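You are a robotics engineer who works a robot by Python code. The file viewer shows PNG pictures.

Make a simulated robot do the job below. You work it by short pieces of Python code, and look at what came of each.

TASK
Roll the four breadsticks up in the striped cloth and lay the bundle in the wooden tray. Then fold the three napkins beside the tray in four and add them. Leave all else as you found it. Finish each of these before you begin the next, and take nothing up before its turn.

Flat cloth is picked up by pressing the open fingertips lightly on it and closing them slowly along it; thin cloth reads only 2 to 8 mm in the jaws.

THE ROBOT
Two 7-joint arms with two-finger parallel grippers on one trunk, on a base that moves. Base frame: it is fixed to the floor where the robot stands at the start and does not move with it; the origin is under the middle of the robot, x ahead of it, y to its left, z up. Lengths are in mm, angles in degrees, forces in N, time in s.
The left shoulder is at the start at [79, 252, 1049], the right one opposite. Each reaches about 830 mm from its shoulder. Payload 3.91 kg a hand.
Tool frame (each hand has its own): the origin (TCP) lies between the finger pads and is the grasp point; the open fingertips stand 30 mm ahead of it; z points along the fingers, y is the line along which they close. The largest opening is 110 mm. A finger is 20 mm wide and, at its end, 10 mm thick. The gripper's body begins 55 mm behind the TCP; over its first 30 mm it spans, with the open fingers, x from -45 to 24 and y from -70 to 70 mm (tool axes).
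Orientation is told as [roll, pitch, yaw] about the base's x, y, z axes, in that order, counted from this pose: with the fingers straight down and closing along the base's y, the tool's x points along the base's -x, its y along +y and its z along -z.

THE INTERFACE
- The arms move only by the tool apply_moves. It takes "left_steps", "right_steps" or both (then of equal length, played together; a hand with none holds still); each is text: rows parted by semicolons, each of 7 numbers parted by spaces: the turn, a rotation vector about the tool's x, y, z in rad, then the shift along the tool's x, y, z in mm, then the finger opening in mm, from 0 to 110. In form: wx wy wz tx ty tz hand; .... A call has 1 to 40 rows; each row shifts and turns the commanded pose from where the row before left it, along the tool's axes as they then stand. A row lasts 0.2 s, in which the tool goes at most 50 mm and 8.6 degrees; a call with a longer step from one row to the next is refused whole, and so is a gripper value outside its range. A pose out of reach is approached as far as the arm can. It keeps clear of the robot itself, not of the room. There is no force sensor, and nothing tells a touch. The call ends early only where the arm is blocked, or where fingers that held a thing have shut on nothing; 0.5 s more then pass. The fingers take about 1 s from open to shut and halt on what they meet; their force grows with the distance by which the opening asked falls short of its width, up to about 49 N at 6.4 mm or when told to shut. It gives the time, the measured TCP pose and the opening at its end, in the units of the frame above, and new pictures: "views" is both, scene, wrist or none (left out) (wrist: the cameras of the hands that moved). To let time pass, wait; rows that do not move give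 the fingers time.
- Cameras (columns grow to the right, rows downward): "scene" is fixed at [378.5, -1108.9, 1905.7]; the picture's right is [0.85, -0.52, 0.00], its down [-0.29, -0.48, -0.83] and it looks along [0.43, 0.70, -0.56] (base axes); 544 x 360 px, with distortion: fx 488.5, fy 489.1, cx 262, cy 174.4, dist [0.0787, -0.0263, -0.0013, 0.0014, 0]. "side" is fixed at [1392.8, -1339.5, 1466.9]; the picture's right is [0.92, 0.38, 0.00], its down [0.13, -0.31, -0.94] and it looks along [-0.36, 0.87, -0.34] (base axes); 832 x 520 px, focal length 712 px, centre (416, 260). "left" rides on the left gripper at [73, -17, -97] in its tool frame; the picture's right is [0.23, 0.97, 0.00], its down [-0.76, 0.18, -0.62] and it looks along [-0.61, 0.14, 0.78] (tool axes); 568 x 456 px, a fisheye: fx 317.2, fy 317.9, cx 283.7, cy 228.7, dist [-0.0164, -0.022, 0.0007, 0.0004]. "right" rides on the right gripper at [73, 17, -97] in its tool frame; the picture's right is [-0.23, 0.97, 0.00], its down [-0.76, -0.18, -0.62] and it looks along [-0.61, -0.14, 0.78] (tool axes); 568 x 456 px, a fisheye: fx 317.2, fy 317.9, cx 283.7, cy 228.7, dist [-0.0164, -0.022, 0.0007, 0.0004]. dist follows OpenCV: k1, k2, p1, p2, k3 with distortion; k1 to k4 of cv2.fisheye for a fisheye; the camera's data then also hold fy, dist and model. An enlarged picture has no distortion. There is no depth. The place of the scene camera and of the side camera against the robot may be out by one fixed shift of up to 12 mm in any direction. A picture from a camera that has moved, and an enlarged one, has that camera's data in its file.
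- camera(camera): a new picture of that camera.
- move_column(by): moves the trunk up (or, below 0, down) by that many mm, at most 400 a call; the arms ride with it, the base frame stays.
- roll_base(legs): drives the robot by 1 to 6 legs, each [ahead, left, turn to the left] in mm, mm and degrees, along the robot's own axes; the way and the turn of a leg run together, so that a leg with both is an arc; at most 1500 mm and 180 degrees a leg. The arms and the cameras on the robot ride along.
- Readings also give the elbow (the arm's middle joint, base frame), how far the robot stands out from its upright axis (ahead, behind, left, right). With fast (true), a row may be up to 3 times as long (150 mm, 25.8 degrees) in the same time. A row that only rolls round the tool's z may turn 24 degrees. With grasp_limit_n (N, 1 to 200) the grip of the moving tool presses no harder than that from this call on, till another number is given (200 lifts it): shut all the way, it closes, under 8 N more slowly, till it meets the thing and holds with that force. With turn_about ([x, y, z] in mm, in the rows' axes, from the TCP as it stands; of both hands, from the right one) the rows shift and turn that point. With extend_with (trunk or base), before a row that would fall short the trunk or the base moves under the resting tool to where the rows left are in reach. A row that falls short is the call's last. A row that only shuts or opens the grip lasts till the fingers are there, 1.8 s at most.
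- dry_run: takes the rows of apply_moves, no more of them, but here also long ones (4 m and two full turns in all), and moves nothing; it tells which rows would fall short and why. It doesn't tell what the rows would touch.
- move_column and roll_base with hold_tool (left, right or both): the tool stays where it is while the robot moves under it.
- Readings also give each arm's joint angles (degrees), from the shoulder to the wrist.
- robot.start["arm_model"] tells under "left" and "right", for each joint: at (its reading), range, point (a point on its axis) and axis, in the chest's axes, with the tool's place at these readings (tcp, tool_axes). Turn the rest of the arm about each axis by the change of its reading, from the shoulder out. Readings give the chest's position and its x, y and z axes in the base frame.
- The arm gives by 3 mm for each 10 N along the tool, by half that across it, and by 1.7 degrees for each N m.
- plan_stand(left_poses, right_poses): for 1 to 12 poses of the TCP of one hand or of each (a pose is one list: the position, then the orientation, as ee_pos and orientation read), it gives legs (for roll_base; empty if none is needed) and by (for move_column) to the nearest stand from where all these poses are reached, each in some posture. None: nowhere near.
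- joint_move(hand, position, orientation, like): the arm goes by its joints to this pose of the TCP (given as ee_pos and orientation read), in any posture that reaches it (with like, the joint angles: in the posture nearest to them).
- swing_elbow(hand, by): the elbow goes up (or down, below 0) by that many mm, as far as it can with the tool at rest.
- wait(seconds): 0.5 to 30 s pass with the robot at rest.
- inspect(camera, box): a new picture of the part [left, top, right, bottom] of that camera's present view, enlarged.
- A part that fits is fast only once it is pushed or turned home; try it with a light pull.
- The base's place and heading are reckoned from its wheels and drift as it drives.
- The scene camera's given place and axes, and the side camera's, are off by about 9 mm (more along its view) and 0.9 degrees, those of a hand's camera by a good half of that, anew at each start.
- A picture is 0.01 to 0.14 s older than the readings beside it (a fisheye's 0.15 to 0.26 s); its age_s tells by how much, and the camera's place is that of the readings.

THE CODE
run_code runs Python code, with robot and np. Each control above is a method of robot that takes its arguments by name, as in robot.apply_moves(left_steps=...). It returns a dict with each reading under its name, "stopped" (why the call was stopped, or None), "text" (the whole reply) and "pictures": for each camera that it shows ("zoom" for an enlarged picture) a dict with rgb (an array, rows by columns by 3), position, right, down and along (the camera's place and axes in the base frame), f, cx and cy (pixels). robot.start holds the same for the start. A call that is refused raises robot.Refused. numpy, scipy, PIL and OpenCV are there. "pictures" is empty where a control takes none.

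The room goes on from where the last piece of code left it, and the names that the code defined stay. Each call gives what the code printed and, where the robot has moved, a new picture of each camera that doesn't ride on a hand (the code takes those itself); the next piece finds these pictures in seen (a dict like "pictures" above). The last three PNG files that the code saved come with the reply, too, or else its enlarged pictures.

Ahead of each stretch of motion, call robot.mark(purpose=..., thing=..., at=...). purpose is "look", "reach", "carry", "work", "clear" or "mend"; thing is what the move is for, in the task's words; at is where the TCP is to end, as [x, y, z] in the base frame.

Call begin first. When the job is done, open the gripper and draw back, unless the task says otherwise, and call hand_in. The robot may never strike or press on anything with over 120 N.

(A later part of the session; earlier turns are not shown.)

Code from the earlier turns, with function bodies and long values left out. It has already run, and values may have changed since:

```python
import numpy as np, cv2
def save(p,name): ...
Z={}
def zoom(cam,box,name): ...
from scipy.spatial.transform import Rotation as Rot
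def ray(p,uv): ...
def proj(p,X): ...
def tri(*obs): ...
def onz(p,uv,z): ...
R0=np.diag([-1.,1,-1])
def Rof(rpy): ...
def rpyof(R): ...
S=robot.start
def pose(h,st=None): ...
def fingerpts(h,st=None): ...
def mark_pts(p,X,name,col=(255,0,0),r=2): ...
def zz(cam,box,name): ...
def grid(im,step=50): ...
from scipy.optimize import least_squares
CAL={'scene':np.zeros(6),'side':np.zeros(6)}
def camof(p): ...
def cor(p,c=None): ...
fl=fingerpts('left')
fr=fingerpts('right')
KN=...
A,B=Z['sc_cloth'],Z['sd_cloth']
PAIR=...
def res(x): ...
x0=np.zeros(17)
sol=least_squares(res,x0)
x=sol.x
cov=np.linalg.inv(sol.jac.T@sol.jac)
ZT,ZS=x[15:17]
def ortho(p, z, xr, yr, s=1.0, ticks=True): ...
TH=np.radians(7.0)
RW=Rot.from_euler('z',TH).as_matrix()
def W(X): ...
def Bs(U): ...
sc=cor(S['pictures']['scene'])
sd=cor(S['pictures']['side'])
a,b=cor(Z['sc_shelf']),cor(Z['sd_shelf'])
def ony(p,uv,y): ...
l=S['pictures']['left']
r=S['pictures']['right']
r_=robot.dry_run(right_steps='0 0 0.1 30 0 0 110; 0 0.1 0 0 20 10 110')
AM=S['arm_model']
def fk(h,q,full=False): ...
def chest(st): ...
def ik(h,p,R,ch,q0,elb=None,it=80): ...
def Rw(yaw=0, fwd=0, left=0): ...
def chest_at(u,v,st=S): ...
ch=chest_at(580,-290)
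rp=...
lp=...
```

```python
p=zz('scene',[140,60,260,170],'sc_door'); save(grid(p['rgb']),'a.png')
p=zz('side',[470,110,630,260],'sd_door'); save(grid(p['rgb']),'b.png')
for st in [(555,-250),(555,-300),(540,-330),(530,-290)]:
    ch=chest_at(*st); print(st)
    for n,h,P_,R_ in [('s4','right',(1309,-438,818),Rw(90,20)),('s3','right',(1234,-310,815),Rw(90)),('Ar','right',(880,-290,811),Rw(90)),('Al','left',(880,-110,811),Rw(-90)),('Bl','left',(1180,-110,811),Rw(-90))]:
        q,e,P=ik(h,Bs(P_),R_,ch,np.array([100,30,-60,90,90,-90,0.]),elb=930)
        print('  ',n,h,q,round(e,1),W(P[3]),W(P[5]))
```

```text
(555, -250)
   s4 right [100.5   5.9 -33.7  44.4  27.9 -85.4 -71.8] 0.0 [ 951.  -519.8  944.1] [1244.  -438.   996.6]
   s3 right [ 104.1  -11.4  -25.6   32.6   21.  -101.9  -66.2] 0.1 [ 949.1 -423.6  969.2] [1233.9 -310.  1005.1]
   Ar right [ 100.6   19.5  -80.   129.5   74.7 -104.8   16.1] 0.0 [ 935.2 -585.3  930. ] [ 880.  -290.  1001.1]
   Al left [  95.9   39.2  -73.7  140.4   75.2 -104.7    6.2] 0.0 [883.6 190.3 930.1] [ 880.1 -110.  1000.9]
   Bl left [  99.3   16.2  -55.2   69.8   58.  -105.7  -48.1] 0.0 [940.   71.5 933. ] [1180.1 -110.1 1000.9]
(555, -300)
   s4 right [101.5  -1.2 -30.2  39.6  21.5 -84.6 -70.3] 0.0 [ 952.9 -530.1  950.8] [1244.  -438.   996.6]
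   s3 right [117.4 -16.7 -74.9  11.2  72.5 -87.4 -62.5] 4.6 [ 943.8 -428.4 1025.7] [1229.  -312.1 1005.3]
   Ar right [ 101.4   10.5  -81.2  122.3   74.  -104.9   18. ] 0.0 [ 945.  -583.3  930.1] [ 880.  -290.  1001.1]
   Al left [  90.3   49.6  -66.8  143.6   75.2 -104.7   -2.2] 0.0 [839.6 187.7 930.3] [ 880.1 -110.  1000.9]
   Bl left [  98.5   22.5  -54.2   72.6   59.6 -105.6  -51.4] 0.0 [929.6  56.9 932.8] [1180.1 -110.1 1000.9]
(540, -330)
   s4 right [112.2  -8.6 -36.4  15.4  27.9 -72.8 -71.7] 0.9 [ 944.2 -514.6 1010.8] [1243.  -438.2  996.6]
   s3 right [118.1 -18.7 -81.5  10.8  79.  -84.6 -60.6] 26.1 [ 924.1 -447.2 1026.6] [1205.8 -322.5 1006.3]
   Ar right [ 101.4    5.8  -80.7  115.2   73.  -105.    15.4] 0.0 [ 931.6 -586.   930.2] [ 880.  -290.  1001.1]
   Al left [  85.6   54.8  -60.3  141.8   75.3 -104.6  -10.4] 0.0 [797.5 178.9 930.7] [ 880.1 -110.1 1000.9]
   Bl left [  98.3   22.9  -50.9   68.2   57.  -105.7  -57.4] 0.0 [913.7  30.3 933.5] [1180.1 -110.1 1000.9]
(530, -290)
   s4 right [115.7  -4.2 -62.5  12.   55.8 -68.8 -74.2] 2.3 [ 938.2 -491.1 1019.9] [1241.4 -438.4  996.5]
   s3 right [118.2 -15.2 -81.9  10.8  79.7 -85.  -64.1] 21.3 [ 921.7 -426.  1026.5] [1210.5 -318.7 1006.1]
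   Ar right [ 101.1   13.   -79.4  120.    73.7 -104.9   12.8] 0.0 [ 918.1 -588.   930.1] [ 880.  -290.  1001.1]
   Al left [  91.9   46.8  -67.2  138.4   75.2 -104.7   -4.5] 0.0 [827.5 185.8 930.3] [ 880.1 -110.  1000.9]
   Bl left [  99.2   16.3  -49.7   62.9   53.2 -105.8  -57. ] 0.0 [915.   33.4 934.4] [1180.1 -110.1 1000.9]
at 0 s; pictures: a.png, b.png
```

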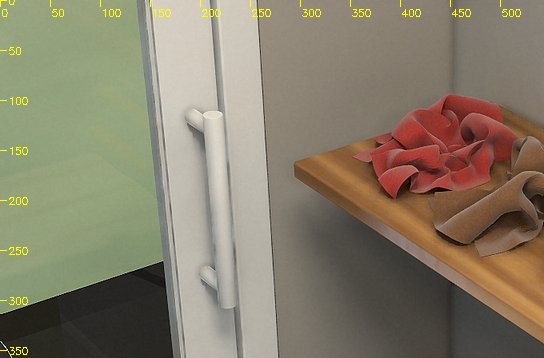

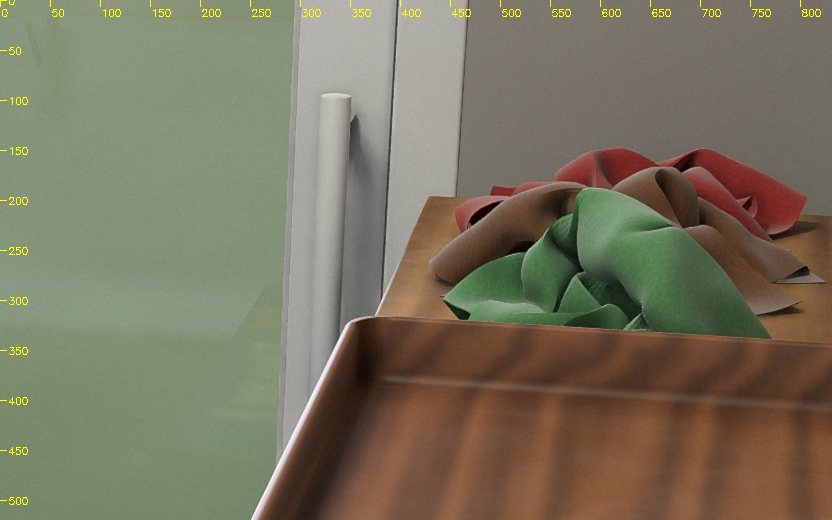

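```python
print('handle',W(tri((cor(Z['sc_door']),(212,115)),(cor(Z['sd_door']),(335,96)))[0]))
from scipy.interpolate import PchipInterpolator
ST=dict(S); GRIP={'left':110.,'right':110.}; CMD={h:pose(h,S) for h in('left','right')}
OFF={'left':np.zeros(3),'right':np.zeros(3)}
def upd(r):
    for k,v in r.items():
        if k not in('pictures',): ST[k]=v
def show(r=None):
    if r is not None and r.get('stopped'): print('STOPPED',r['stopped'])
    for h in('left','right'):
        p,R=pose(h,ST); print(h,'tcp',W(p),'z',np.round(W(R[:,2])*100),'y',np.round(W(R[:,1])*100),'w',ST[h+'_gripper_width'],'elb',W(ST[h+'_elbow']),'q',np.round(ST[h+'_joint angles']),'err',W(p-CMD[h][0]))
    print('t',ST['time'],'chest',W(ST['chest position']),np.round(np.degrees(np.arcsin(ST['chest axes'][2][0]/np.cos(np.radians(ST['robot x, y, heading'][2])))),1),'col',ST['trunk travel left (down, up)'])
def wp(p=None,R=None,g=None,n=None,v=40): return dict(p=p,R=R,g=g,n=n,v=v)
def plan(h,wps,start=None,ns=None):
    p0,R0_=start or CMD[h]; g0=GRIP[h]
    P=[p0];RR=[R0_];G=[g0];N=[]
    for w in wps:
        p=P[-1] if w['p'] is None else Bs(w['p']); R=RR[-1] if w['R'] is None else w['R']; g=G[-1] if w['g'] is None else w['g']
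        a=np.degrees(Rot.from_matrix(RR[-1].T@R).magnitude())
        N.append(w['n'] or max(1,int(np.ceil(max(np.linalg.norm(p-P[-1])/w['v'],a/7.0)))))
        P.append(p);RR.append(R);G.append(g)
    return P,RR,G,N
def sample(P,RR,G,N):
    T=np.concatenate([[0],np.cumsum(N)]); t=np.arange(1,T[-1]+1)
    lin=np.stack([np.interp(t,T,np.array(P)[:,i]) for i in range(3)],1)
    pp=PchipInterpolator(T,np.array(P))(t) if len(T)>2 else lin
    out=[]
    for k,tt in enumerate(t):
        i=np.searchsorted(T,tt)-1; s=(tt-T[i])/N[i]
        R=RR[i]@Rot.from_rotvec(Rot.from_matrix(RR[i].T@RR[i+1]).as_rotvec()*s).as_matrix()
        out.append((pp[k],R,G[i]+(G[i+1]-G[i])*s))
    return out
def torows(start,seq):
    p,R=start; rows=[]
    for q,Q,g in seq:
        rows.append(np.concatenate([Rot.from_matrix(R.T@Q).as_rotvec(),R.T@(q-p),[g]])); p,R=q,Q
    return np.array(rows)
def txt(rows): return '; '.join(' '.join(['%.5f'%a for a in r[:3]]+['%.2f'%a for a in r[3:6]]+['%.1f'%r[6]]) for r in rows)
def go(left=None,right=None,dry=False,views='none',lim=49.0,quiet=False,**kw):
    pl={h:plan(h,w) for h,w in(('left',left),('right',right)) if w}
    if len(pl)==2 and len(left)==len(right):
        N=[max(a,b) for a,b in zip(pl['left'][3],pl['right'][3])]
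        for h in pl: pl[h][3][:]=N
    for it in range(40):
        seq={h:sample(*pl[h]) for h in pl}; rows={h:torows(CMD[h],seq[h]) for h in pl}; bad=False
        for h in pl:
            T=np.cumsum(pl[h][3]); k=np.where((np.linalg.norm(rows[h][:,3:6],axis=1)>lim)|(np.linalg.norm(rows[h][:,:3],axis=1)>0.149*lim/49))[0]
            if len(k):
                i=np.searchsorted(T,k[0]+1); bad=True
                for hh in (pl if len(pl)==2 and len(left)==len(right) else [h]): pl[hh][3][i]+=1
                break
        if not bad: break
    n=max(len(s) for s in seq.values())
    for h in seq:
        seq[h]+= [seq[h][-1]]*(n-len(seq[h])); rows[h]=torows(CMD[h],seq[h])
    if dry:
        r=robot.dry_run(**{h+'_steps':txt(rows[h][:40]) for h in rows}); print('dry',n,'rows:',r['text']); return seq
    for k in range(0,n,40):
        r=robot.apply_moves(views=views if k+40>=n else 'none',**{h+'_steps':txt(rows[h][k:k+40]) for h in rows},**kw); upd(r)
        for h in rows:
            e=seq[h][min(k+40,n)-1]; CMD[h]=(e[0],e[1]); GRIP[h]=e[2]
        if r.get('stopped'):
            print(r['text'])
            for h in rows: CMD[h]=pose(h,ST)
            break
    if not quiet: print(n,'rows'); show(r)
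    return r
def resync():
    for h in('left','right'): CMD[h]=pose(h,ST)
def mark(purpose,thing,at): robot.mark(purpose=purpose,thing=thing,at=[float(round(a,1)) for a in Bs(at)])
STAND=np.array([565,-275,0.])
def pre(p): return W(np.array(p,float)-STAND)   # room place after the drive -> room place before it
Lw=[wp(pre((935,-60,890)),RW.T@Rw(-90),30)]
Rr=[wp(pre((938,-429,890)),RW.T@Rw(-5),50)]
_=go(left=Lw,right=Rr,dry=True)
```

```text
handle [1015.5  285.2 1172. ]
dry 13 rows: every row is in reach
at 0 s; pictures: scene, side
```

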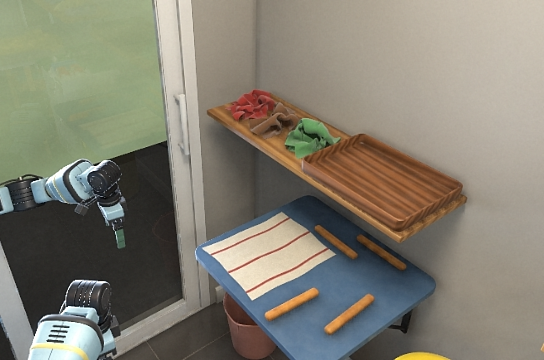

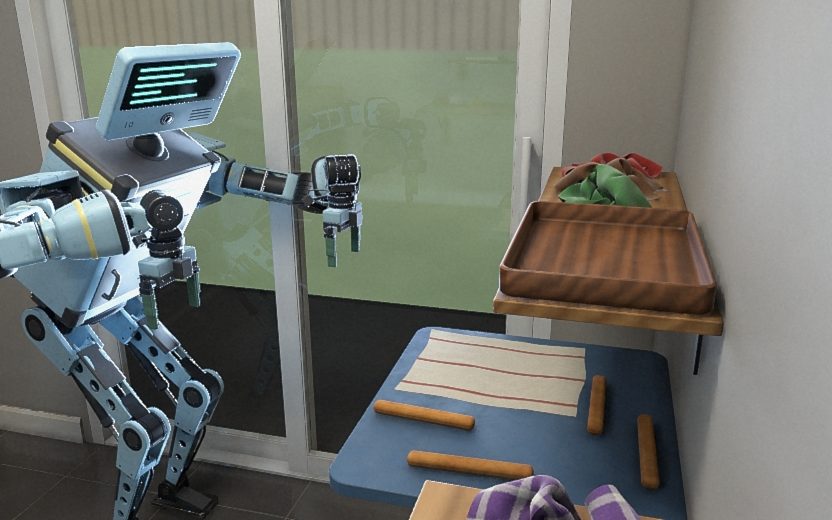

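```python
mark('reach','breadsticks',(938,-429,890))
Lw=[wp(pre((960,-25,890)),RW.T@Rw(-90),30)]
r=go(left=Lw,right=Rr)
print(r['text'])
```

```text
time: 0.9
left_ee_pos: [589.6, 115.6, 929.7]
left_orientation: [-0.5, -0.4, -6.3]
left_gripper_width: 91.0
left_joint angles: [110.8, 17.9, -57.4, 79.3, 71.7, -114.5, 47.6]
left_elbow: [400.1, 330.0, 996.9]
right_ee_pos: [445.6, -304.3, 920.6]
right_orientation: [0.2, 0.0, -0.8]
right_gripper_width: 95.8
right_joint angles: [130.0, 64.1, -87.0, 119.3, -82.7, 96.5, -123.5]
right_elbow: [250.0, -537.9, 1072.0]
left joints allow a turn about the tool's z of: [220.0, -120.0]
right joints allow a turn about the tool's z of: [290.0, -40.0]
trunk travel left (down, up): [-311.0, 203.0]
robot x, y, heading: [-2.5, -2.6, 0.0]
stands out: [640.0, 310.0, 410.0, 610.0]
chest position: [61.8, -1.8, 1060.2]
chest axes: [[0.8387, 0.0008, -0.5445], [0.0002, 1.0, 0.0017], [0.5445, -0.0015, 0.8387]]
stopped in row 3 (left hand): the arm was blocked; the commanded pose is now the measured one
13 rows
STOPPED stopped in row 3 (left hand): the arm was blocked; the commanded pose is now the measured one
left tcp [599.3  42.9 929.7] z [   0.   -1. -100.] y [23. 97. -1.] w 91.0 elb [437.3 278.8 996.9] q [ 111.   18.  -57.   79.   72. -114.   48.] err [0. 0. 0.]
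right tcp [ 405.2 -356.3  920.6] z [   0.    0. -100.] y [14. 99.  0.] w 95.8 elb [ 182.6 -564.4 1072. ] q [ 130.   64.  -87.  119.  -83.   96. -124.] err [0. 0. 0.]
t 0.9 chest [  61.1   -9.3 1060.2] 33.0 col [-311.0, 203.0]
time: 0.9
left_ee_pos: [589.6, 115.6, 929.7]
left_orientation: [-0.5, -0.4, -6.3]
left_gripper_width: 91.0
left_joint angles: [110.8, 17.9, -57.4, 79.3, 71.7, -114.5, 47.6]
left_elbow: [400.1, 330.0, 996.9]
right_ee_pos: [445.6, -304.3, 920.6]
right_orientation: [0.2, 0.0, -0.8]
right_gripper_width: 95.8
right_joint angles: [130.0, 64.1, -87.0, 119.3, -82.7, 96.5, -123.5]
right_elbow: [250.0, -537.9, 1072.0]
left joints allow a turn about the tool's z of: [220.0, -120.0]
right joints allow a turn about the tool's z of: [290.0, -40.0]
trunk travel left (down, up): [-311.0, 203.0]
robot x, y, heading: [-2.5, -2.6, 0.0]
stands out: [640.0, 310.0, 410.0, 610.0]
chest position: [61.8, -1.8, 1060.2]
chest axes: [[0.8387, 0.0008, -0.5445], [0.0002, 1.0, 0.0017], [0.5445, -0.0015, 0.8387]]
stopped in row 3 (left hand): the arm was blocked; the commanded pose is now the measured one
at 1 s; pictures: scene, side
```

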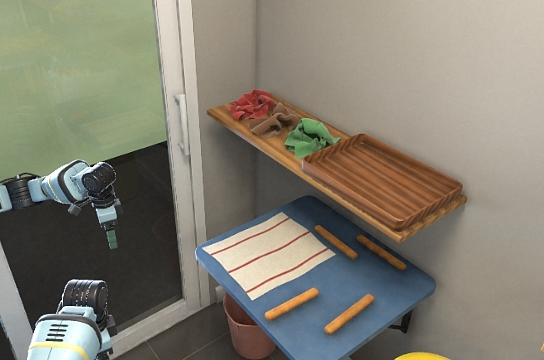

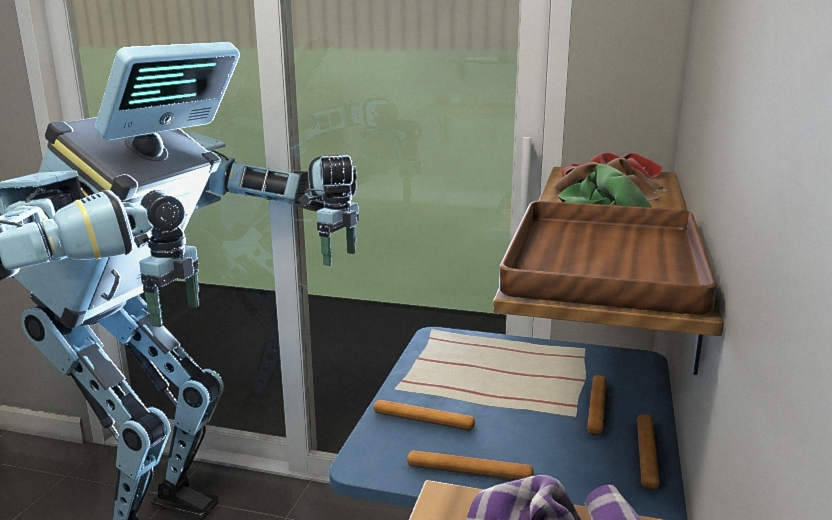

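```python
def leg_to(u,v,hd=7.0):
    x,y,h=ST['robot x, y, heading']; d=Bs([u,v,0])[:2]-np.array([x,y]); dt=np.radians(hd-h); a=np.radians(h)+dt/2
    k=1 if abs(dt)<1e-4 else (dt/2)/np.sin(dt/2)
    return [float(k*(d[0]*np.cos(a)+d[1]*np.sin(a))),float(k*(-d[0]*np.sin(a)+d[1]*np.cos(a))),float(hd-h)]
lg=leg_to(250,-285); print(lg)
mark('reach','breadsticks',(938,-429,890))
r=robot.roll_base(legs=[lg]); upd(r); resync(); GRIP['left']=91.;GRIP['right']=96.; show(r); print(ST['robot x, y, heading'],ST['stands out'])
```

```text
[269.7543328383214, -266.9297334384787, 7.0]
left tcp [ 839.9 -162.4  929. ] z [   0.   -1. -100.] y [10. 99. -1.] w 91.0 elb [647.9  49.4 995.9] q [ 111.   18.  -57.   79.   72. -114.   48.] err [0. 0. 0.]
right tcp [ 696.9 -582.8  921.1] z [   0.    0. -100.] y [  1. 100.   0.] w 95.8 elb [ 502.1 -819.4 1072. ] q [ 130.   64.  -87.  119.  -83.   96. -124.] err [0. 0. 0.]
t 4.2 chest [ 312.  -281.4 1060.2] 33.0 col [-311.0, 203.0]
[281.6, -245.5, 7.2] [640.0, 310.0, 410.0, 610.0]
at 4 s; pictures: scene, side
```

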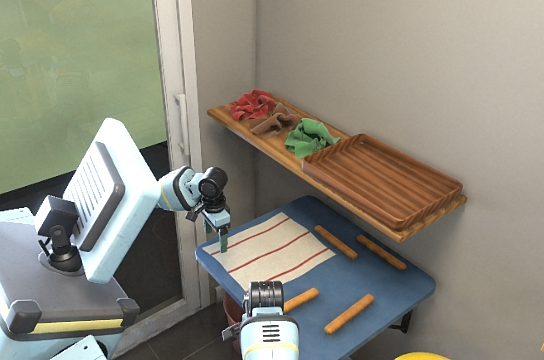

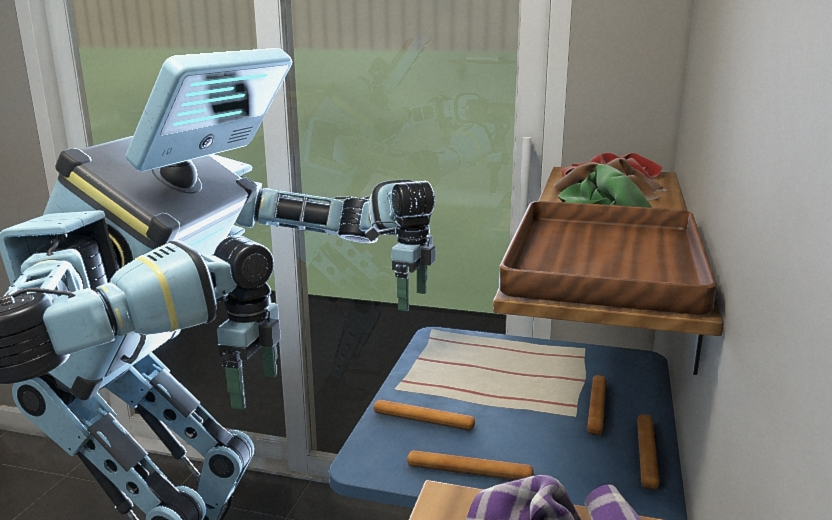

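```python
BOX={'door':((-900,338,0),(1400,500,2500)),'handle':((1002,272,900),(1028,340,1175)),'wall':((1370,-2000,0),(1500,500,2500)),
 'shelf':((1089,-637,1091),(1370,240,1111)),'table':((825,-636,755),(1368,-38,781)),'cab':((1080,-1600,0),(1370,-1010,1200)),
 'trayF':((1092,-625,1111),(1100,-262,1151)),'trayL':((1092,-270,1111),(1360,-262,1151)),'trayR':((1092,-625,1111),(1360,-617,1151)),'trayB':((1352,-625,1111),(1360,-262,1151))}
def sdist(P,b):
    lo,hi=np.array(b[0]),np.array(b[1]); d=np.maximum(lo-P,P-hi)
    return np.linalg.norm(np.maximum(d,0),axis=1)+np.minimum(d.max(1),0)
def handpts(h,g):
    pts=[];rad=[];nm=[]
    for s in(-1,1):
        for x in(-10,10):
            for z,t in((30,0),(30,10),(0,10),(-2,15),(-28,15),(-55,15)): pts.append((x,s*(g/2+t),z));rad.append(0);nm.append('finger')
        for x in(-24,24):
            for y in(23,47,70):
                for z in(-55,-85,-112): pts.append((x,s*y,z));rad.append(0);nm.append('body')
        for z in(-50,-95): pts.append((-46,s*18,z));rad.append(0);nm.append('body')
    cy=-17 if h=='left' else 17
    pts+=[(80,cy,-106),(55,cy*0.7,-120),(0,0,-135)];rad+=[22,10,40];nm+=['cam','cam','wrist']
    return np.array(pts,float),rad,nm
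def simarm(h,seq,ch=None,q=None):
    c,C=ch or chest(ST); q=np.array(ST[h+'_joint angles'] if q is None else q,float); rg=np.array(AM[h]['range']); out=[]
    for p,R,g in seq:
        pt=C.T@(p-c); Rt=C.T@R
        for it in range(12):
            T,RT,P,Ax=fk(h,q,True)
            e=np.concatenate([pt-T,Rot.from_matrix(Rt@RT.T).as_rotvec()*200])
            if np.linalg.norm(e)<0.5: break
            J=np.concatenate([np.cross(Ax,T-P).T,Ax.T*200]); free=np.ones(7,bool)
            for _ in range(3):
                Jf=J*free; dq=np.degrees(Jf.T@np.linalg.solve(Jf@Jf.T+25*np.eye(6),e))
                bad=((q+dq<rg[:,0])|(q+dq>rg[:,1]))&free
                if not bad.any(): break
                free&=~bad
            q=np.clip(q+dq*min(1,10/max(abs(dq).max(),1e-6)),rg[:,0],rg[:,1])
        out.append((q.copy(),P@C.T+c,np.linalg.norm(e)))
    return out
def spheres(h,p,R,g,P):
    hp,rad,nm=handpts(h,g); X=list(hp@R.T+p); rad=list(rad); nm=list(nm)
    X+=[P[3],P[5]];rad+=[68,48];nm+=['elbow','wrist']
    for s,r_ in((.2,50),(.4,52),(.6,55),(.8,50)): X.append(P[3]+(P[5]-P[3])*s);rad.append(r_);nm.append('forearm')
    for s in(.4,.7): X.append(P[1]+(P[3]-P[1])*s);rad.append(52);nm.append('upper')
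    return W(np.array(X)),np.array(rad),nm
def check(seq,shift=(0,0,0),thr=45,ch=None,qs=None):
    sp={}
    for h in seq:
        sim=simarm(h,seq[h],ch,qs and qs[h]); best={}; sp[h]=[]
        for k,((p,R,g),(q,P,e)) in enumerate(zip(seq[h],sim)):
            X,rad,nm=spheres(h,p,R,g,P); X=X+shift; sp[h].append((X,rad,nm))
            for b in BOX:
                d=sdist(X,BOX[b])-rad
                for part in set(nm):
                    m=min(dd for dd,n_ in zip(d,nm) if n_==part)
                    if m<best.get((b,part),(thr,))[0]: best[(b,part)]=(round(float(m)),k)
        print(h,'maxerr',round(max(s[2] for s in sim),1),'end q',np.round(sim[-1][0]),'elb',np.round(W(sim[-1][1][3])),{a+'/'+b:v for (a,b),v in best.items()})
    for h in('left','right'):
        if h not in sp:
            T,RT,P,_=fk(h,ST[h+'_joint angles'],True); c,C=chest(ST); X,rad,nm=spheres(h,*CMD[h],GRIP[h],P@C.T+c); sp[h]=[(X+shift,rad,nm)]*len(list(seq.values())[0])
    m=(1e9,)
    for k,(a,b) in enumerate(zip(sp['left'],sp['right'])):
        D=np.linalg.norm(a[0][:,None]-b[0][None],axis=2)-a[1][:,None]-b[1][None]; i,j=np.unravel_index(D.argmin(),D.shape)
        if D[i,j]<m[0]: m=(round(float(D[i,j])),k,a[2][i],b[2][j])
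    print('between arms',m)
Lw=[wp((960-315,-30,890),Rw(-90),30)]
Rr=[wp((938-315,-429,890),Rw(-5),50)]
seq=go(left=Lw,right=Rr,dry=True); check(seq); check(seq,shift=(315,0,0))
```

```text
dry 13 rows: every row is in reach
left maxerr 0.5 end q [  96.   55.  -53.  131.   88. -111.  -19.] elb [522. 231. 972.] {'door/elbow': (39, 12)}
right maxerr 0.3 end q [128.  43. -89. 133. -84.  91. -85.] elb [ 594. -736. 1073.] {}
between arms (277, 5, 'body', 'body')
left maxerr 0.5 end q [  96.   55.  -53.  131.   88. -111.  -19.] elb [522. 231. 972.] {'shelf/wrist': (-52, 3), 'shelf/forearm': (-50, 0), 'shelf/cam': (36, 0), 'door/elbow': (39, 12)}
right maxerr 0.3 end q [128.  43. -89. 133. -84.  91. -85.] elb [ 594. -736. 1073.] {'shelf/wrist': (35, 0), 'trayF/wrist': (38, 0)}
between arms (277, 5, 'body', 'body')
at 4 s; pictures: scene, side
```

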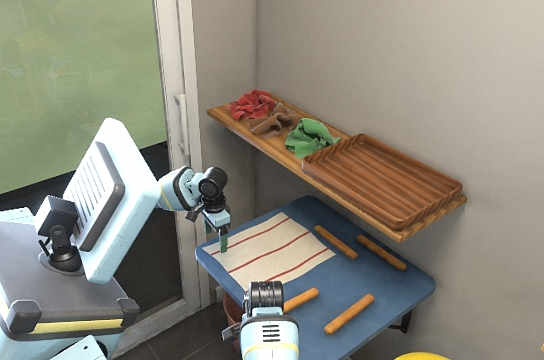

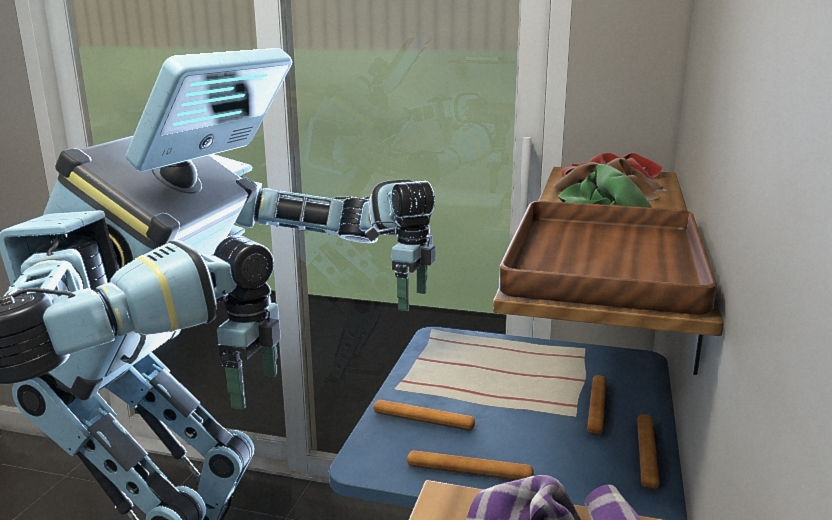

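```python
mark('reach','breadsticks',(938,-429,890))
r=go(left=Lw,right=Rr)
def tipview(h,cam,name,half=45):
    base=cor(S['pictures'][cam]); c=proj(base,fingerpts(h,ST)).mean(0)
    box=[int(c[0]-half*1.5),int(c[1]-half*1.1),int(c[0]+half*1.5),int(c[1]+half*0.8)]
    H,Wd=base['rgb'].shape[:2]; box=[max(0,box[0]),max(0,box[1]),min(Wd,box[2]),min(H,box[3])]
    p=zz(cam,box,name); im=mark_pts(cor(p),fingerpts(h,ST),name+'.png'); print(name,np.round(proj(cor(p),fingerpts(h,ST))).tolist()); return p
tipview('right','side','a');tipview('left','side','b');
```

```text
13 rows
left tcp [644.9 -29.9 889.7] z [  -0.   -0. -100.] y [100.   0.  -0.] w 30.1 elb [ 516.8  244.7 1021.9] q [ 112.   60.  -71.  131.   92. -101.  -19.] err [-0.1  0.1 -0.3]
right tcp [ 622.9 -428.8  889.6] z [  -0.   -0. -100.] y [  9. 100.  -0.] w 49.9 elb [ 594.9 -736.1 1073.3] q [128.  43. -89. 133. -84.  91. -85.] err [-0.1  0.2 -0.4]
t 7.3 chest [ 312.  -281.5 1060.7] 33.0 col [-311.0, 203.0]
a [[403.0, 343.0], [345.0, 333.0], [326.0, 348.0], [384.0, 358.0], [491.0, 272.0], [434.0, 262.0], [452.0, 249.0], [508.0, 259.0]]
b [[373.0, 309.0], [391.0, 291.0], [367.0, 289.0], [349.0, 306.0], [446.0, 316.0], [463.0, 298.0], [487.0, 300.0], [470.0, 319.0]]
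at 7 s; pictures: scene, side, a.png, b.png
```

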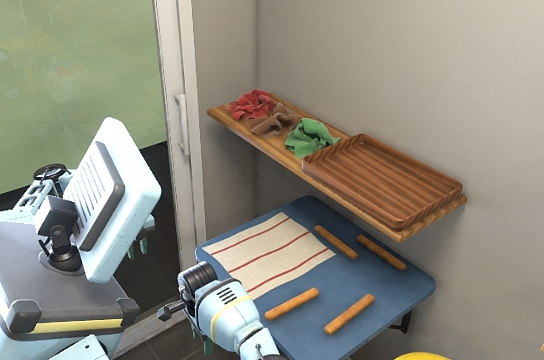

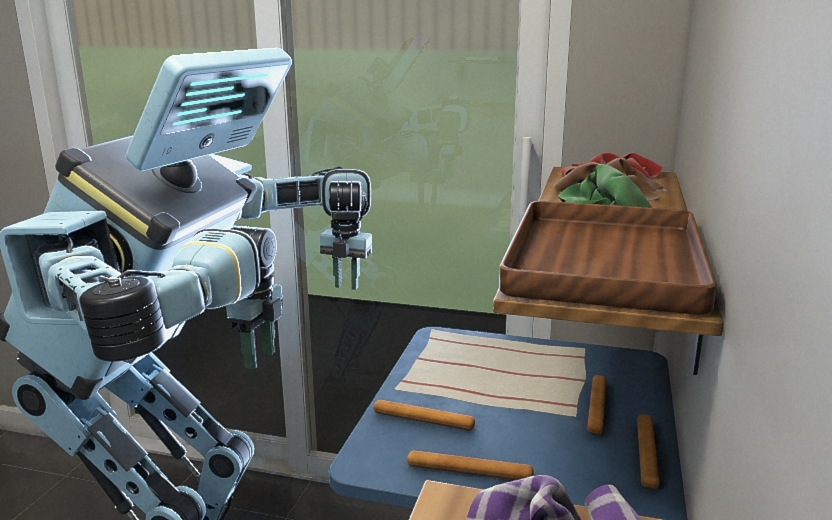

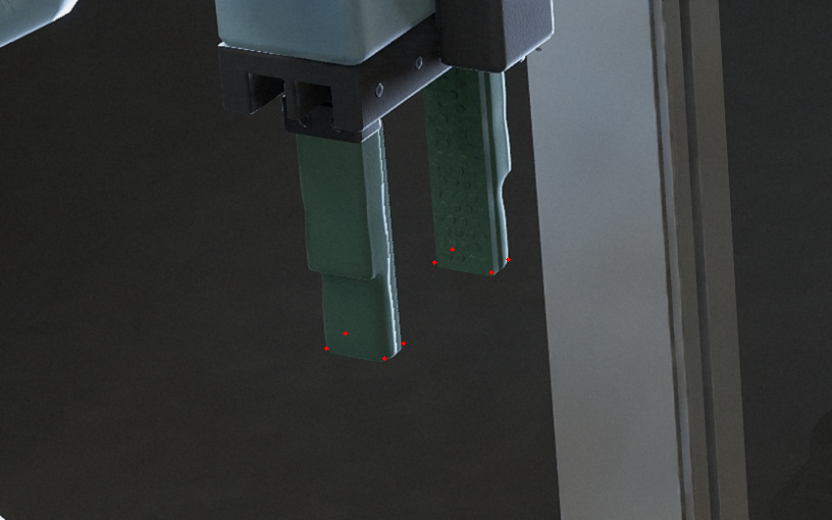

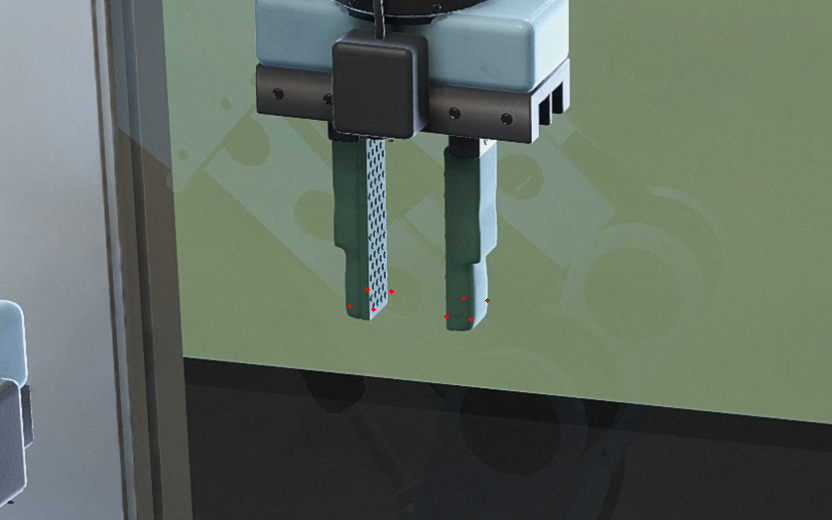

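```python
lg=leg_to(565,-282); print(lg)
mark('reach','breadsticks',(938,-431,890))
r=robot.roll_base(legs=[lg]); upd(r); resync(); show(r); print(ST['robot x, y, heading'],ST['stands out'])
H={}
def cam(c,name=None):
    p=robot.camera(camera=c)['pictures'][c]; p=dict(p); p['cam']=c; p['tool']=pose(c,ST) if c in('left','right') else None; p['w']=ST.get(c+'_gripper_width')
    if name: H[name]=p; save(grid(p['rgb']),name+'.png')
    return p
cam('right','r1');cam('left','l1');tipview('right','side','a');
```

```text
[315.23685964020615, -4.338829935149255, -0.20000000000000018]
left tcp [960.7 -37.9 889. ] z [  -0.    0. -100.] y [100.  -0.  -0.] w 30.1 elb [ 832.1  237.3 1021.9] q [ 112.   60.  -71.  131.   92. -101.  -19.] err [0. 0. 0.]
right tcp [ 937.  -436.5  888.8] z [  -1.   -0. -100.] y [  9. 100.  -0.] w 49.9 elb [ 905.3 -742.9 1072.9] q [128.  43. -89. 132. -84.  91. -85.] err [0. 0. 0.]
t 9.2 chest [ 626.8 -287.7 1060.5] 33.1 col [-312.0, 203.0]
[594.0, -218.1, 6.9] [450.0, 310.0, 600.0, 520.0]
a [[422.0, 349.0], [355.0, 336.0], [343.0, 353.0], [409.0, 366.0], [480.0, 269.0], [416.0, 257.0], [428.0, 242.0], [492.0, 253.0]]
at 9 s; pictures: scene, side, r1.png, l1.png, a.png
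```

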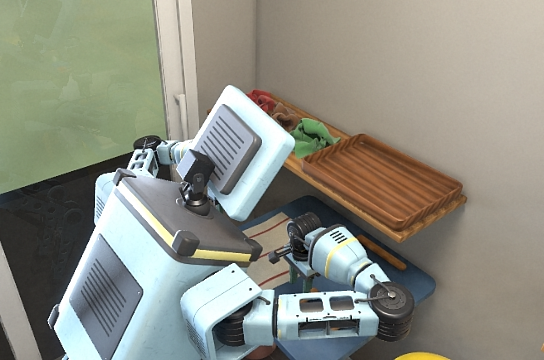

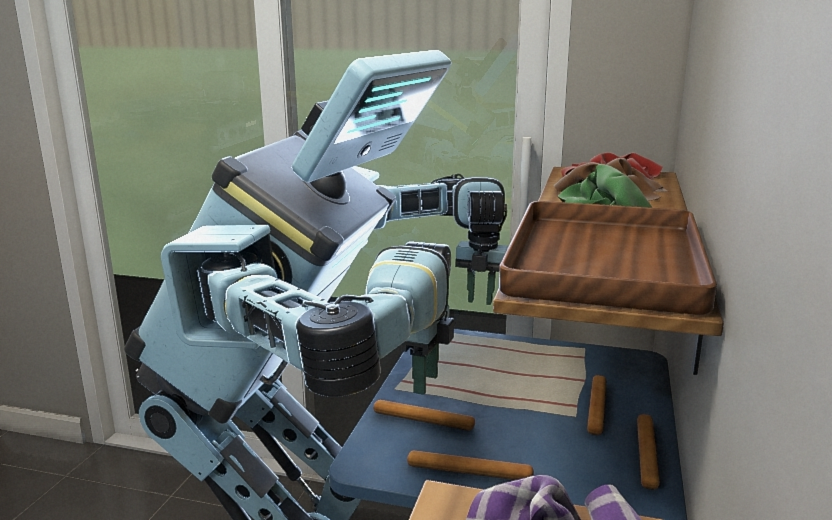

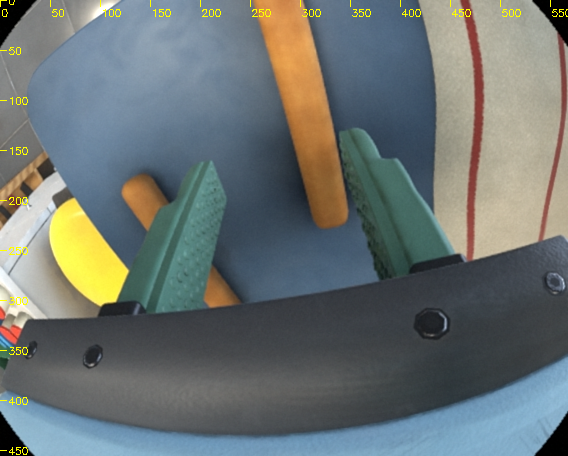

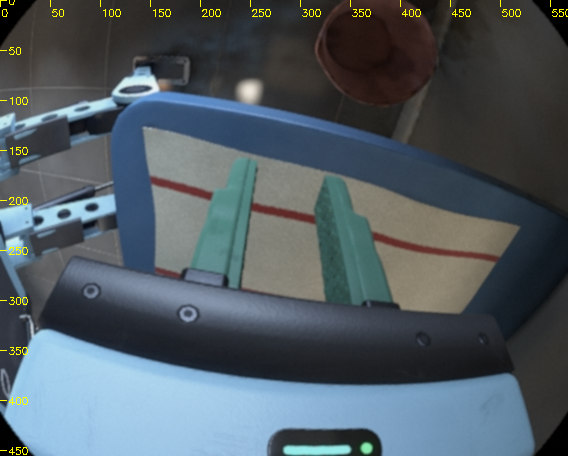

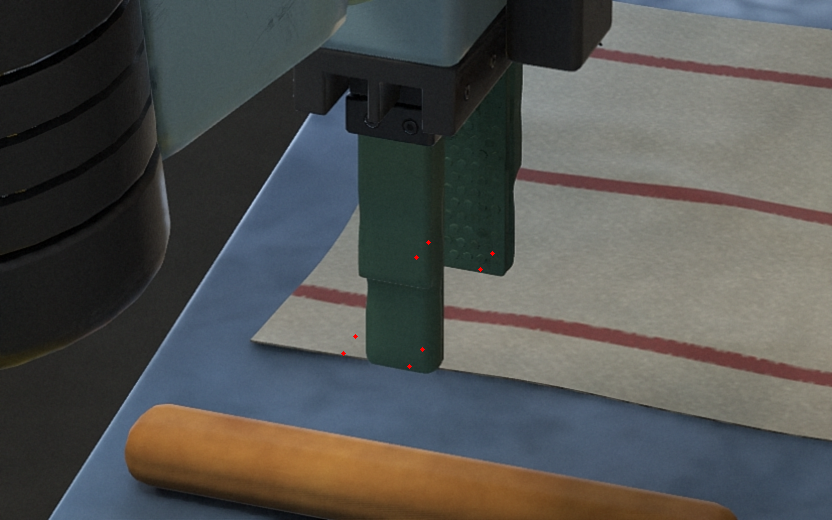

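```python
def hz(c,box,name):
    p=dict(robot.inspect(camera=c,box=box)['pictures']['zoom']); p['cam']=c; p['tool']=pose(c,ST); p['w']=ST[c+'_gripper_width']; H[name]=p; return p
Z['sd_r1']=Z['a']
p=hz('right',[150,90,450,290],'r1z'); im=mark_pts(p,fingerpts('right',ST),'a.png',r=1); save(grid(im),'a.png'); print(np.round(proj(p,fingerpts('right',ST))).tolist())
p=hz('left',[130,100,400,290],'l1z'); im=mark_pts(p,fingerpts('left',ST),'b.png',r=1); save(grid(im),'b.png'); print(np.round(proj(p,fingerpts('left',ST))).tolist())
tipview('left','side','c'); Z['sd_l1']=Z['c']
print(W(onz(H['l1'],(143,127),782)),W(onz(H['l1'],(520,227),782)),W(onz(H['l1'],(151,180),782)),W(onz(H['l1'],(499,258),782)))
print(W(onz(H['r1'],(330,228),790)),W(onz(H['r1'],(134,178),796)))
```

```text
[[176.0, 335.0], [155.0, 279.0], [122.0, 286.0], [146.0, 341.0], [338.0, 304.0], [329.0, 242.0], [366.0, 235.0], [372.0, 297.0]]
[[261.0, 296.0], [274.0, 227.0], [232.0, 218.0], [222.0, 289.0], [373.0, 318.0], [395.0, 252.0], [433.0, 261.0], [408.0, 325.0]]
c [[374.0, 309.0], [384.0, 289.0], [358.0, 286.0], [347.0, 306.0], [455.0, 317.0], [465.0, 297.0], [492.0, 300.0], [482.0, 320.0]]
[861.2 -55.9 782. ] [1219.5  -65.8  782. ] [ 868.6 -100.1  782. ] [1220.2 -109.9  782. ]
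[1024.  -427.4  790. ] [ 928.9 -551.5  796. ]
at 9 s; pictures: a.png, b.png, c.png
```

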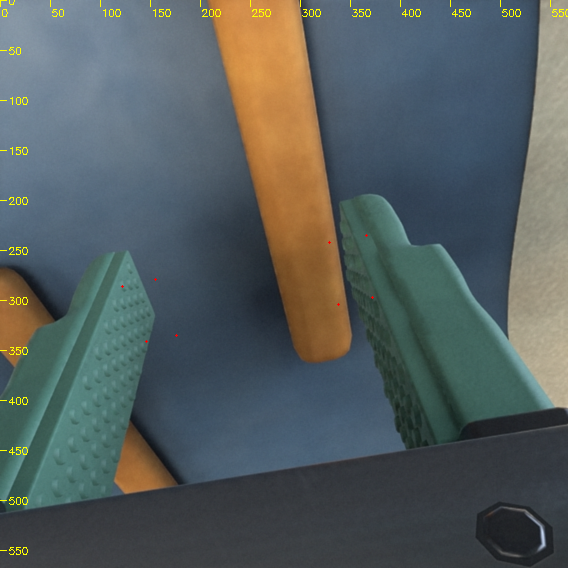

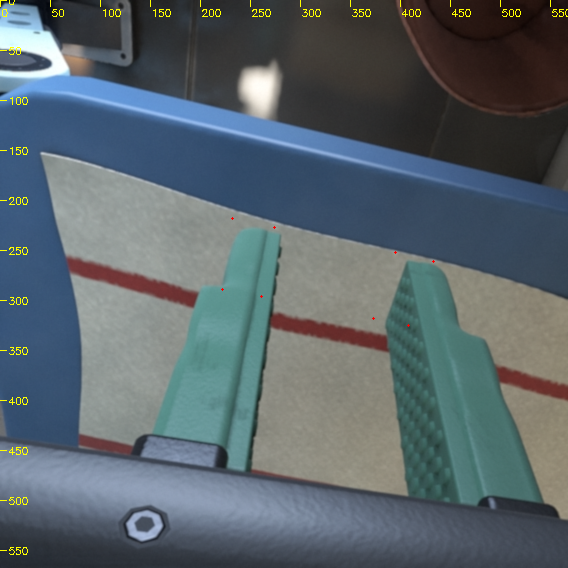

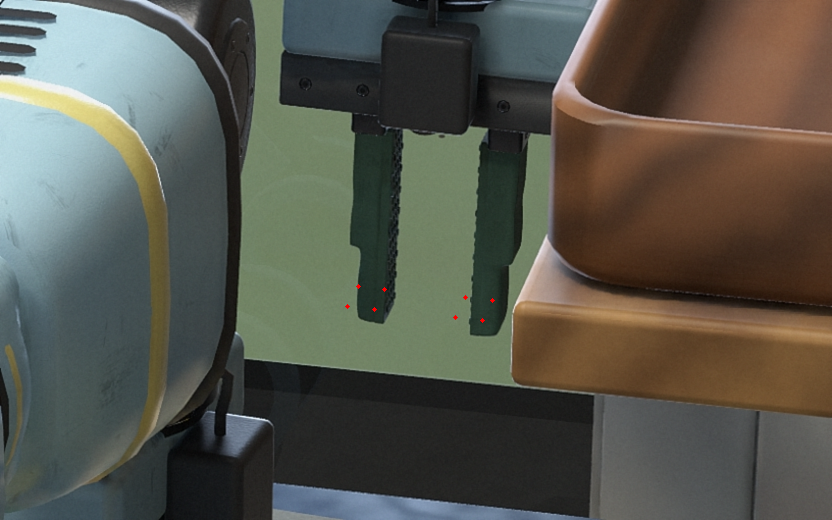

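```python
CAL['left']=np.zeros(6);CAL['right']=np.zeros(6)
def cor(p,c=None):
    q=dict(p)
    if p.get('cam') in('left','right'):
        if c is None: c=CAL[p['cam']]
        T=p['tool'][1]; R=Rot.from_rotvec(T@np.radians(c[3:])).as_matrix(); q['position']=p['position']+T@c[:3]
    else:
        if c is None: c=CAL[camof(p)]
        R=Rot.from_rotvec(np.radians(c[3:])).as_matrix(); q['position']=p['position']+c[:3]
    for k in('right','down','along'): q[k]=R@p[k]
    return q
def cname(p): return p['cam'] if p.get('cam') in('left','right') else camof(p)
for h,n in(('left','l0'),('right','r0')):
    H[n]=dict(S['pictures'][h]); H[n].update(cam=h,tool=pose(h,S),w=110.)
def tp(p,s,x,y=0.3): return p['tool'][0]+p['tool'][1]@np.array([x,s*(p['w']/2+y),30])
FING=[(H['r0'],(149,178),-1,10),(H['r0'],(167,214),-1,-10),(H['r0'],(415,119),1,10),(H['r0'],(414,162),1,-10),
 (H['r1z'],(128,251),-1,10),(H['r1z'],(154,315),-1,-10),(H['r1z'],(340,201),1,10),
 (H['l0'],(172,148),-1,10),(H['l0'],(171,181),-1,-10),(H['l0'],(400,194),1,10),(H['l0'],(386,225),1,-10),
 (H['l1z'],(281,232),-1,10),(H['l1z'],(408,262),1,10),(H['l1z'],(386,326),1,-10)]
fl=fingerpts('left',ST); fr=fingerpts('right',ST)
KN2=[(Z['sd_r1'],(367,361),fr[2]),(Z['sd_r1'],(433,374),fr[3]),(Z['sd_r1'],(503,276),fr[4]),(Z['sd_l1'],(385,323),fl[0]),(Z['sd_l1'],(471,334),fl[4])]
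LM={}
for i,(t,a_,b_) in enumerate(PAIR): LM[i]=[t,[a_,b_]]
LM[0][1]+=[(H['l1'],(143,127)),(H['l1z'],(40,153))]; LM[1][1]+=[(H['l1'],(520,227))]; LM[4][1]+=[(H['l1z'],(66,263))]; LM[7][1]+=[(H['l1'],(499,258))]
LM[5][1]+=[(H['l1z'],(79,440))]
def bundle():
    names=['scene','side','left','right']; L0=[tri(*[(cor(p),u) for p,u in v[1]])[0] for v in LM.values()]
    def res(x):
        c={n:x[6*i:6*i+6] for i,n in enumerate(names)}; bo=x[24:27]; zt,zs=x[27:29]; L=x[29:].reshape(-1,3); r=[]
        for n in('scene','side'): r+=list(c[n][:3]/12)+list(c[n][3:]/0.7)
        for n in('left','right'):
            al=np.array([-.61,.14 if n=='left' else -.14,.78]); a=c[n][:3]@al
            r+=[a/12]+list((c[n][:3]-a*al)/4)+list(c[n][3:]/0.5)
        r+=[bo[0]/8,bo[1]/8,bo[2]/0.4]
        Rb=Rot.from_euler('z',bo[2],degrees=True).as_matrix()
        for p,uv,X in KN:
            X=Rb@(X-[900,-200,0])+[900+bo[0],-200+bo[1],0]; o,d=ray(cor(p,c[cname(p)]),uv); r+=list(np.cross(X-o,d)/5)
        for p,uv,X in KN2:
            o,d=ray(cor(p,c[cname(p)]),uv); r+=list(np.cross(X-o,d)/3)
        for p,uv,s,x_ in FING:
            o,d=ray(cor(p,c[cname(p)]),uv); r+=list(np.cross(tp(p,s,x_)-o,d)/0.7)
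        for (t,obs),X in zip(LM.values(),L):
            if t in'ts': r.append((X[2]-(zt if t=='t' else zs))/1.5)
            for p,uv in obs:
                o,d=ray(cor(p,c[cname(p)]),uv); r+=list(np.cross(X-o,d)/(2.5 if 'cam' in p else (0.8 if t=='t' else 2.5)))
        return np.array(r)
    x0=np.concatenate([CAL[n] for n in names]+[[0,0,0,781,1110]]+L0)
    s=least_squares(res,x0); x=s.x
    for i,n in enumerate(names): CAL[n]=x[6*i:6*i+6]; print(n,np.round(CAL[n],2).tolist())
    print('base',x[24:27],'z',x[27:29],'cost',s.cost); print(W(x[29:].reshape(-1,3)))
bundle()
for p,uv,s,x_ in FING: print(p['cam'],np.round(proj(cor(p),tp(p,s,x_))[0]-uv,1),end='; ')
print(W(onz(cor(H['r1']),(330,228),790)),W(onz(cor(H['r1']),(134,178),796)))
save(np.hstack([ortho(cor(H['r1']),794,(800,1250),(-620,-200),1.3),ortho(cor(Z['sd_table']),794,(800,1250),(-620,-200),1.3)]),'a.png')
```

```text
scene [-3.94, -7.71, -11.27, 0.67, -1.37, 0.62]
side [-10.59, -5.63, 5.91, 0.62, 0.11, -0.45]
left [1.81, 0.18, 0.89, 0.93, -0.09, 0.42]
right [-17.01, -2.22, 15.86, -0.21, -0.25, 0.25]
base [-4.3  0.5 -0.3] z [ 784.8 1115.6] cost 32.5856712314668
[[ 857.   -53.8  785.8]
 [1201.7  -60.5  784.4]
 [1197.3 -346.6  784. ]
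 [ 853.1 -340.   784.9]
 [ 862.4  -96.6  783.6]
 [ 862.3 -200.2  784.2]
 [ 857.9 -304.2  784.7]
 [1201.9 -106.8  785. ]
 [1207.5 -209.2  785.2]
 [1197.5 -313.7  786.2]
 [1086.7  245.5 1115.7]
 [1082.9 -637.1 1115.8]
 [1364.  -637.3 1115.3]]
right [-0.5 -0.5]; right [0.2 0.1]; right [-1.5  0.2]; right [1.2 1.7]; right [-0.4 -2.7]; right [2.1 1.3]; right [-1.3 -0.8]; left [ 1.5 -2.8]; left [1.  1.5]; left [ 2.7 -0.8]; left [ 1.1 -0.4]; left [-0.  4.]; left [-4.   0.1]; left [-4.4  0.8]; [1029.1 -430.1  790. ] [ 940.5 -543.3  796. ]
at 9 s; pictures: a.png
```

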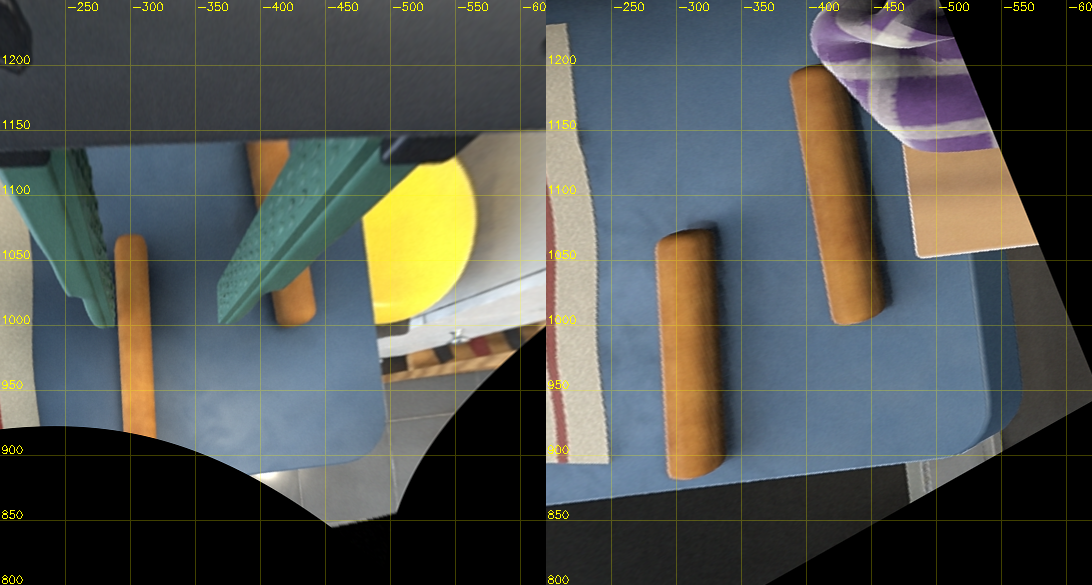

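```python
def hsv(p): return cv2.cvtColor(p['rgb'],cv2.COLOR_RGB2HSV).astype(int)
def rays(p,UV):
    D=np.array([ray(p,uv)[1] for uv in UV]); return np.array(p['position'],float),D
def stick_edges(p):
    im=cv2.GaussianBlur(p['rgb'],(3,3),0).astype(int); m=((im[...,0]-im[...,2])>0)&(im[...,0]>im[...,1])
    blue=(im[...,2]-im[...,0]>0)&(im[...,2]>im[...,1]); org=(im[...,0]-im[...,2]>0.45*im[...,0])&(im[...,1]>0.45*im[...,0])&(im[...,1]<0.78*im[...,0])
    k=np.ones((3,3),np.uint8); e=m&(cv2.dilate(blue.astype(np.uint8),k)>0)&(cv2.dilate(org.astype(np.uint8),np.ones((7,7),np.uint8))>0)
    return np.argwhere(e)[:,::-1].astype(float)
a,b=cor(Z['sc_table']),cor(Z['sd_table']); STK={}
for n,u,v,u2,v2 in [('s1',(168,272),(118,283),(267,223),(318,319)),('s2',(288,300),(187,392),(376,235),(438,420)),('s3',(268,96),(581,226),(343,152),(572,332)),('s4',(353,116),(676,308),(440,173),(688,445))]:
    STK[n]=np.array([tri((a,u),(b,v))[0],tri((a,u2),(b,v2))[0]]); print(n,W(STK[n]).ravel(),W(STK[n].mean(0)))
def axd(o,D,A_,B_):
    ax=(B_-A_)/np.linalg.norm(B_-A_); n=np.cross(D,ax); n/=np.linalg.norm(n,axis=1)[:,None]
    d=n@(A_-o); n2=np.cross(n,D); s=((o-A_)*n2).sum(1)/(n2@ax); return d,s
for p in (Z['sc_table'],Z['sd_table'],H['r1']):
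    E=stick_edges(p); o,D=rays(cor(p),E)
    for n in STK:
        d,s=axd(o,D,*STK[n]); m=(abs(d)<30)&(s>15)&(s<170)
        if m.sum()>20:
            dd=d[m]; c=(np.percentile(dd,5)+np.percentile(dd,95))/2; print(cname(p),n,m.sum(),np.round([np.median(dd[dd<c]),np.median(dd[dd>c])],1))
```

```text
s1 [ 845.4 -421.8  795.2 1024.6 -435.9  794.9] [ 935.  -428.8  795.1]
s2 [ 946.9 -560.6  794.9 1137.4 -551.7  796.1] [1042.1 -556.2  795.5]
s3 [1233.2 -217.1  796.5 1231.6 -397.4  794.5] [1232.4 -307.3  795.5]
s4 [1314.1 -343.7  796.2 1319.  -526.1  793.8] [1316.6 -434.9  795. ]
scene s1 241 [-12.8  14.2]
scene s2 243 [-12.2  14.8]
scene s3 211 [-13.1  13.4]
scene s4 230 [-13.5  12.9]
side s1 388 [-12.9  11.8]
side s2 418 [-13.4  11.8]
side s3 156 [-13.4  14.2]
side s4 217 [-14.2  13.4]
right s1 482 [-5.6 20.4]
right s2 165 [-1.3 25.2]
at 9 s; pictures: none, as the robot has not moved
```

```python
mark('reach','breadsticks',(935,-423,820))
r=go(right=[wp((935,-423,850),Rw(-4.5),50,v=25),wp((935,-423,820),n=3)])
cam('right','r2'); tipview('right','side','a');Z['sd_r2']=Z['a']
p=cor(H['r2']); E=stick_edges(p); o,D=rays(p,E)
for n in ('s1','s2'):
    d,s=axd(o,D,*STK[n]); m=(abs(d)<30)&(s>15)&(s<170)
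    if m.sum()>20:
        dd=d[m]; c=(np.percentile(dd,5)+np.percentile(dd,95))/2; print(n,m.sum(),np.round([np.median(dd[dd<c]),np.median(dd[dd>c])],1))
```

```text
5 rows
left tcp [959.1 -38.  889.7] z [  -0.    0. -100.] y [100.  -0.  -0.] w 30.1 elb [ 833.2  237.3 1022. ] q [ 112.   60.  -71.  132.   92. -101.  -19.] err [-1.6 -0.1  0.7]
right tcp [ 933.2 -423.2  820.4] z [   0.    0. -100.] y [  8. 100.   0.] w 49.9 elb [ 914.7 -730.9 1032.1] q [120.  40. -95. 132. -96.  87. -83.] err [-1.8 -0.2  0.4]
t 10.5 chest [ 624.8 -287.3 1060.5] 33.0 col [-312.0, 203.0]
a [[422.0, 354.0], [357.0, 341.0], [345.0, 359.0], [411.0, 372.0], [477.0, 268.0], [413.0, 256.0], [424.0, 239.0], [487.0, 251.0]]
s1 740 [-3.6 20.4]
s2 79 [ 2.9 28.5]
at 11 s; pictures: scene, side, r2.png, a.png
```

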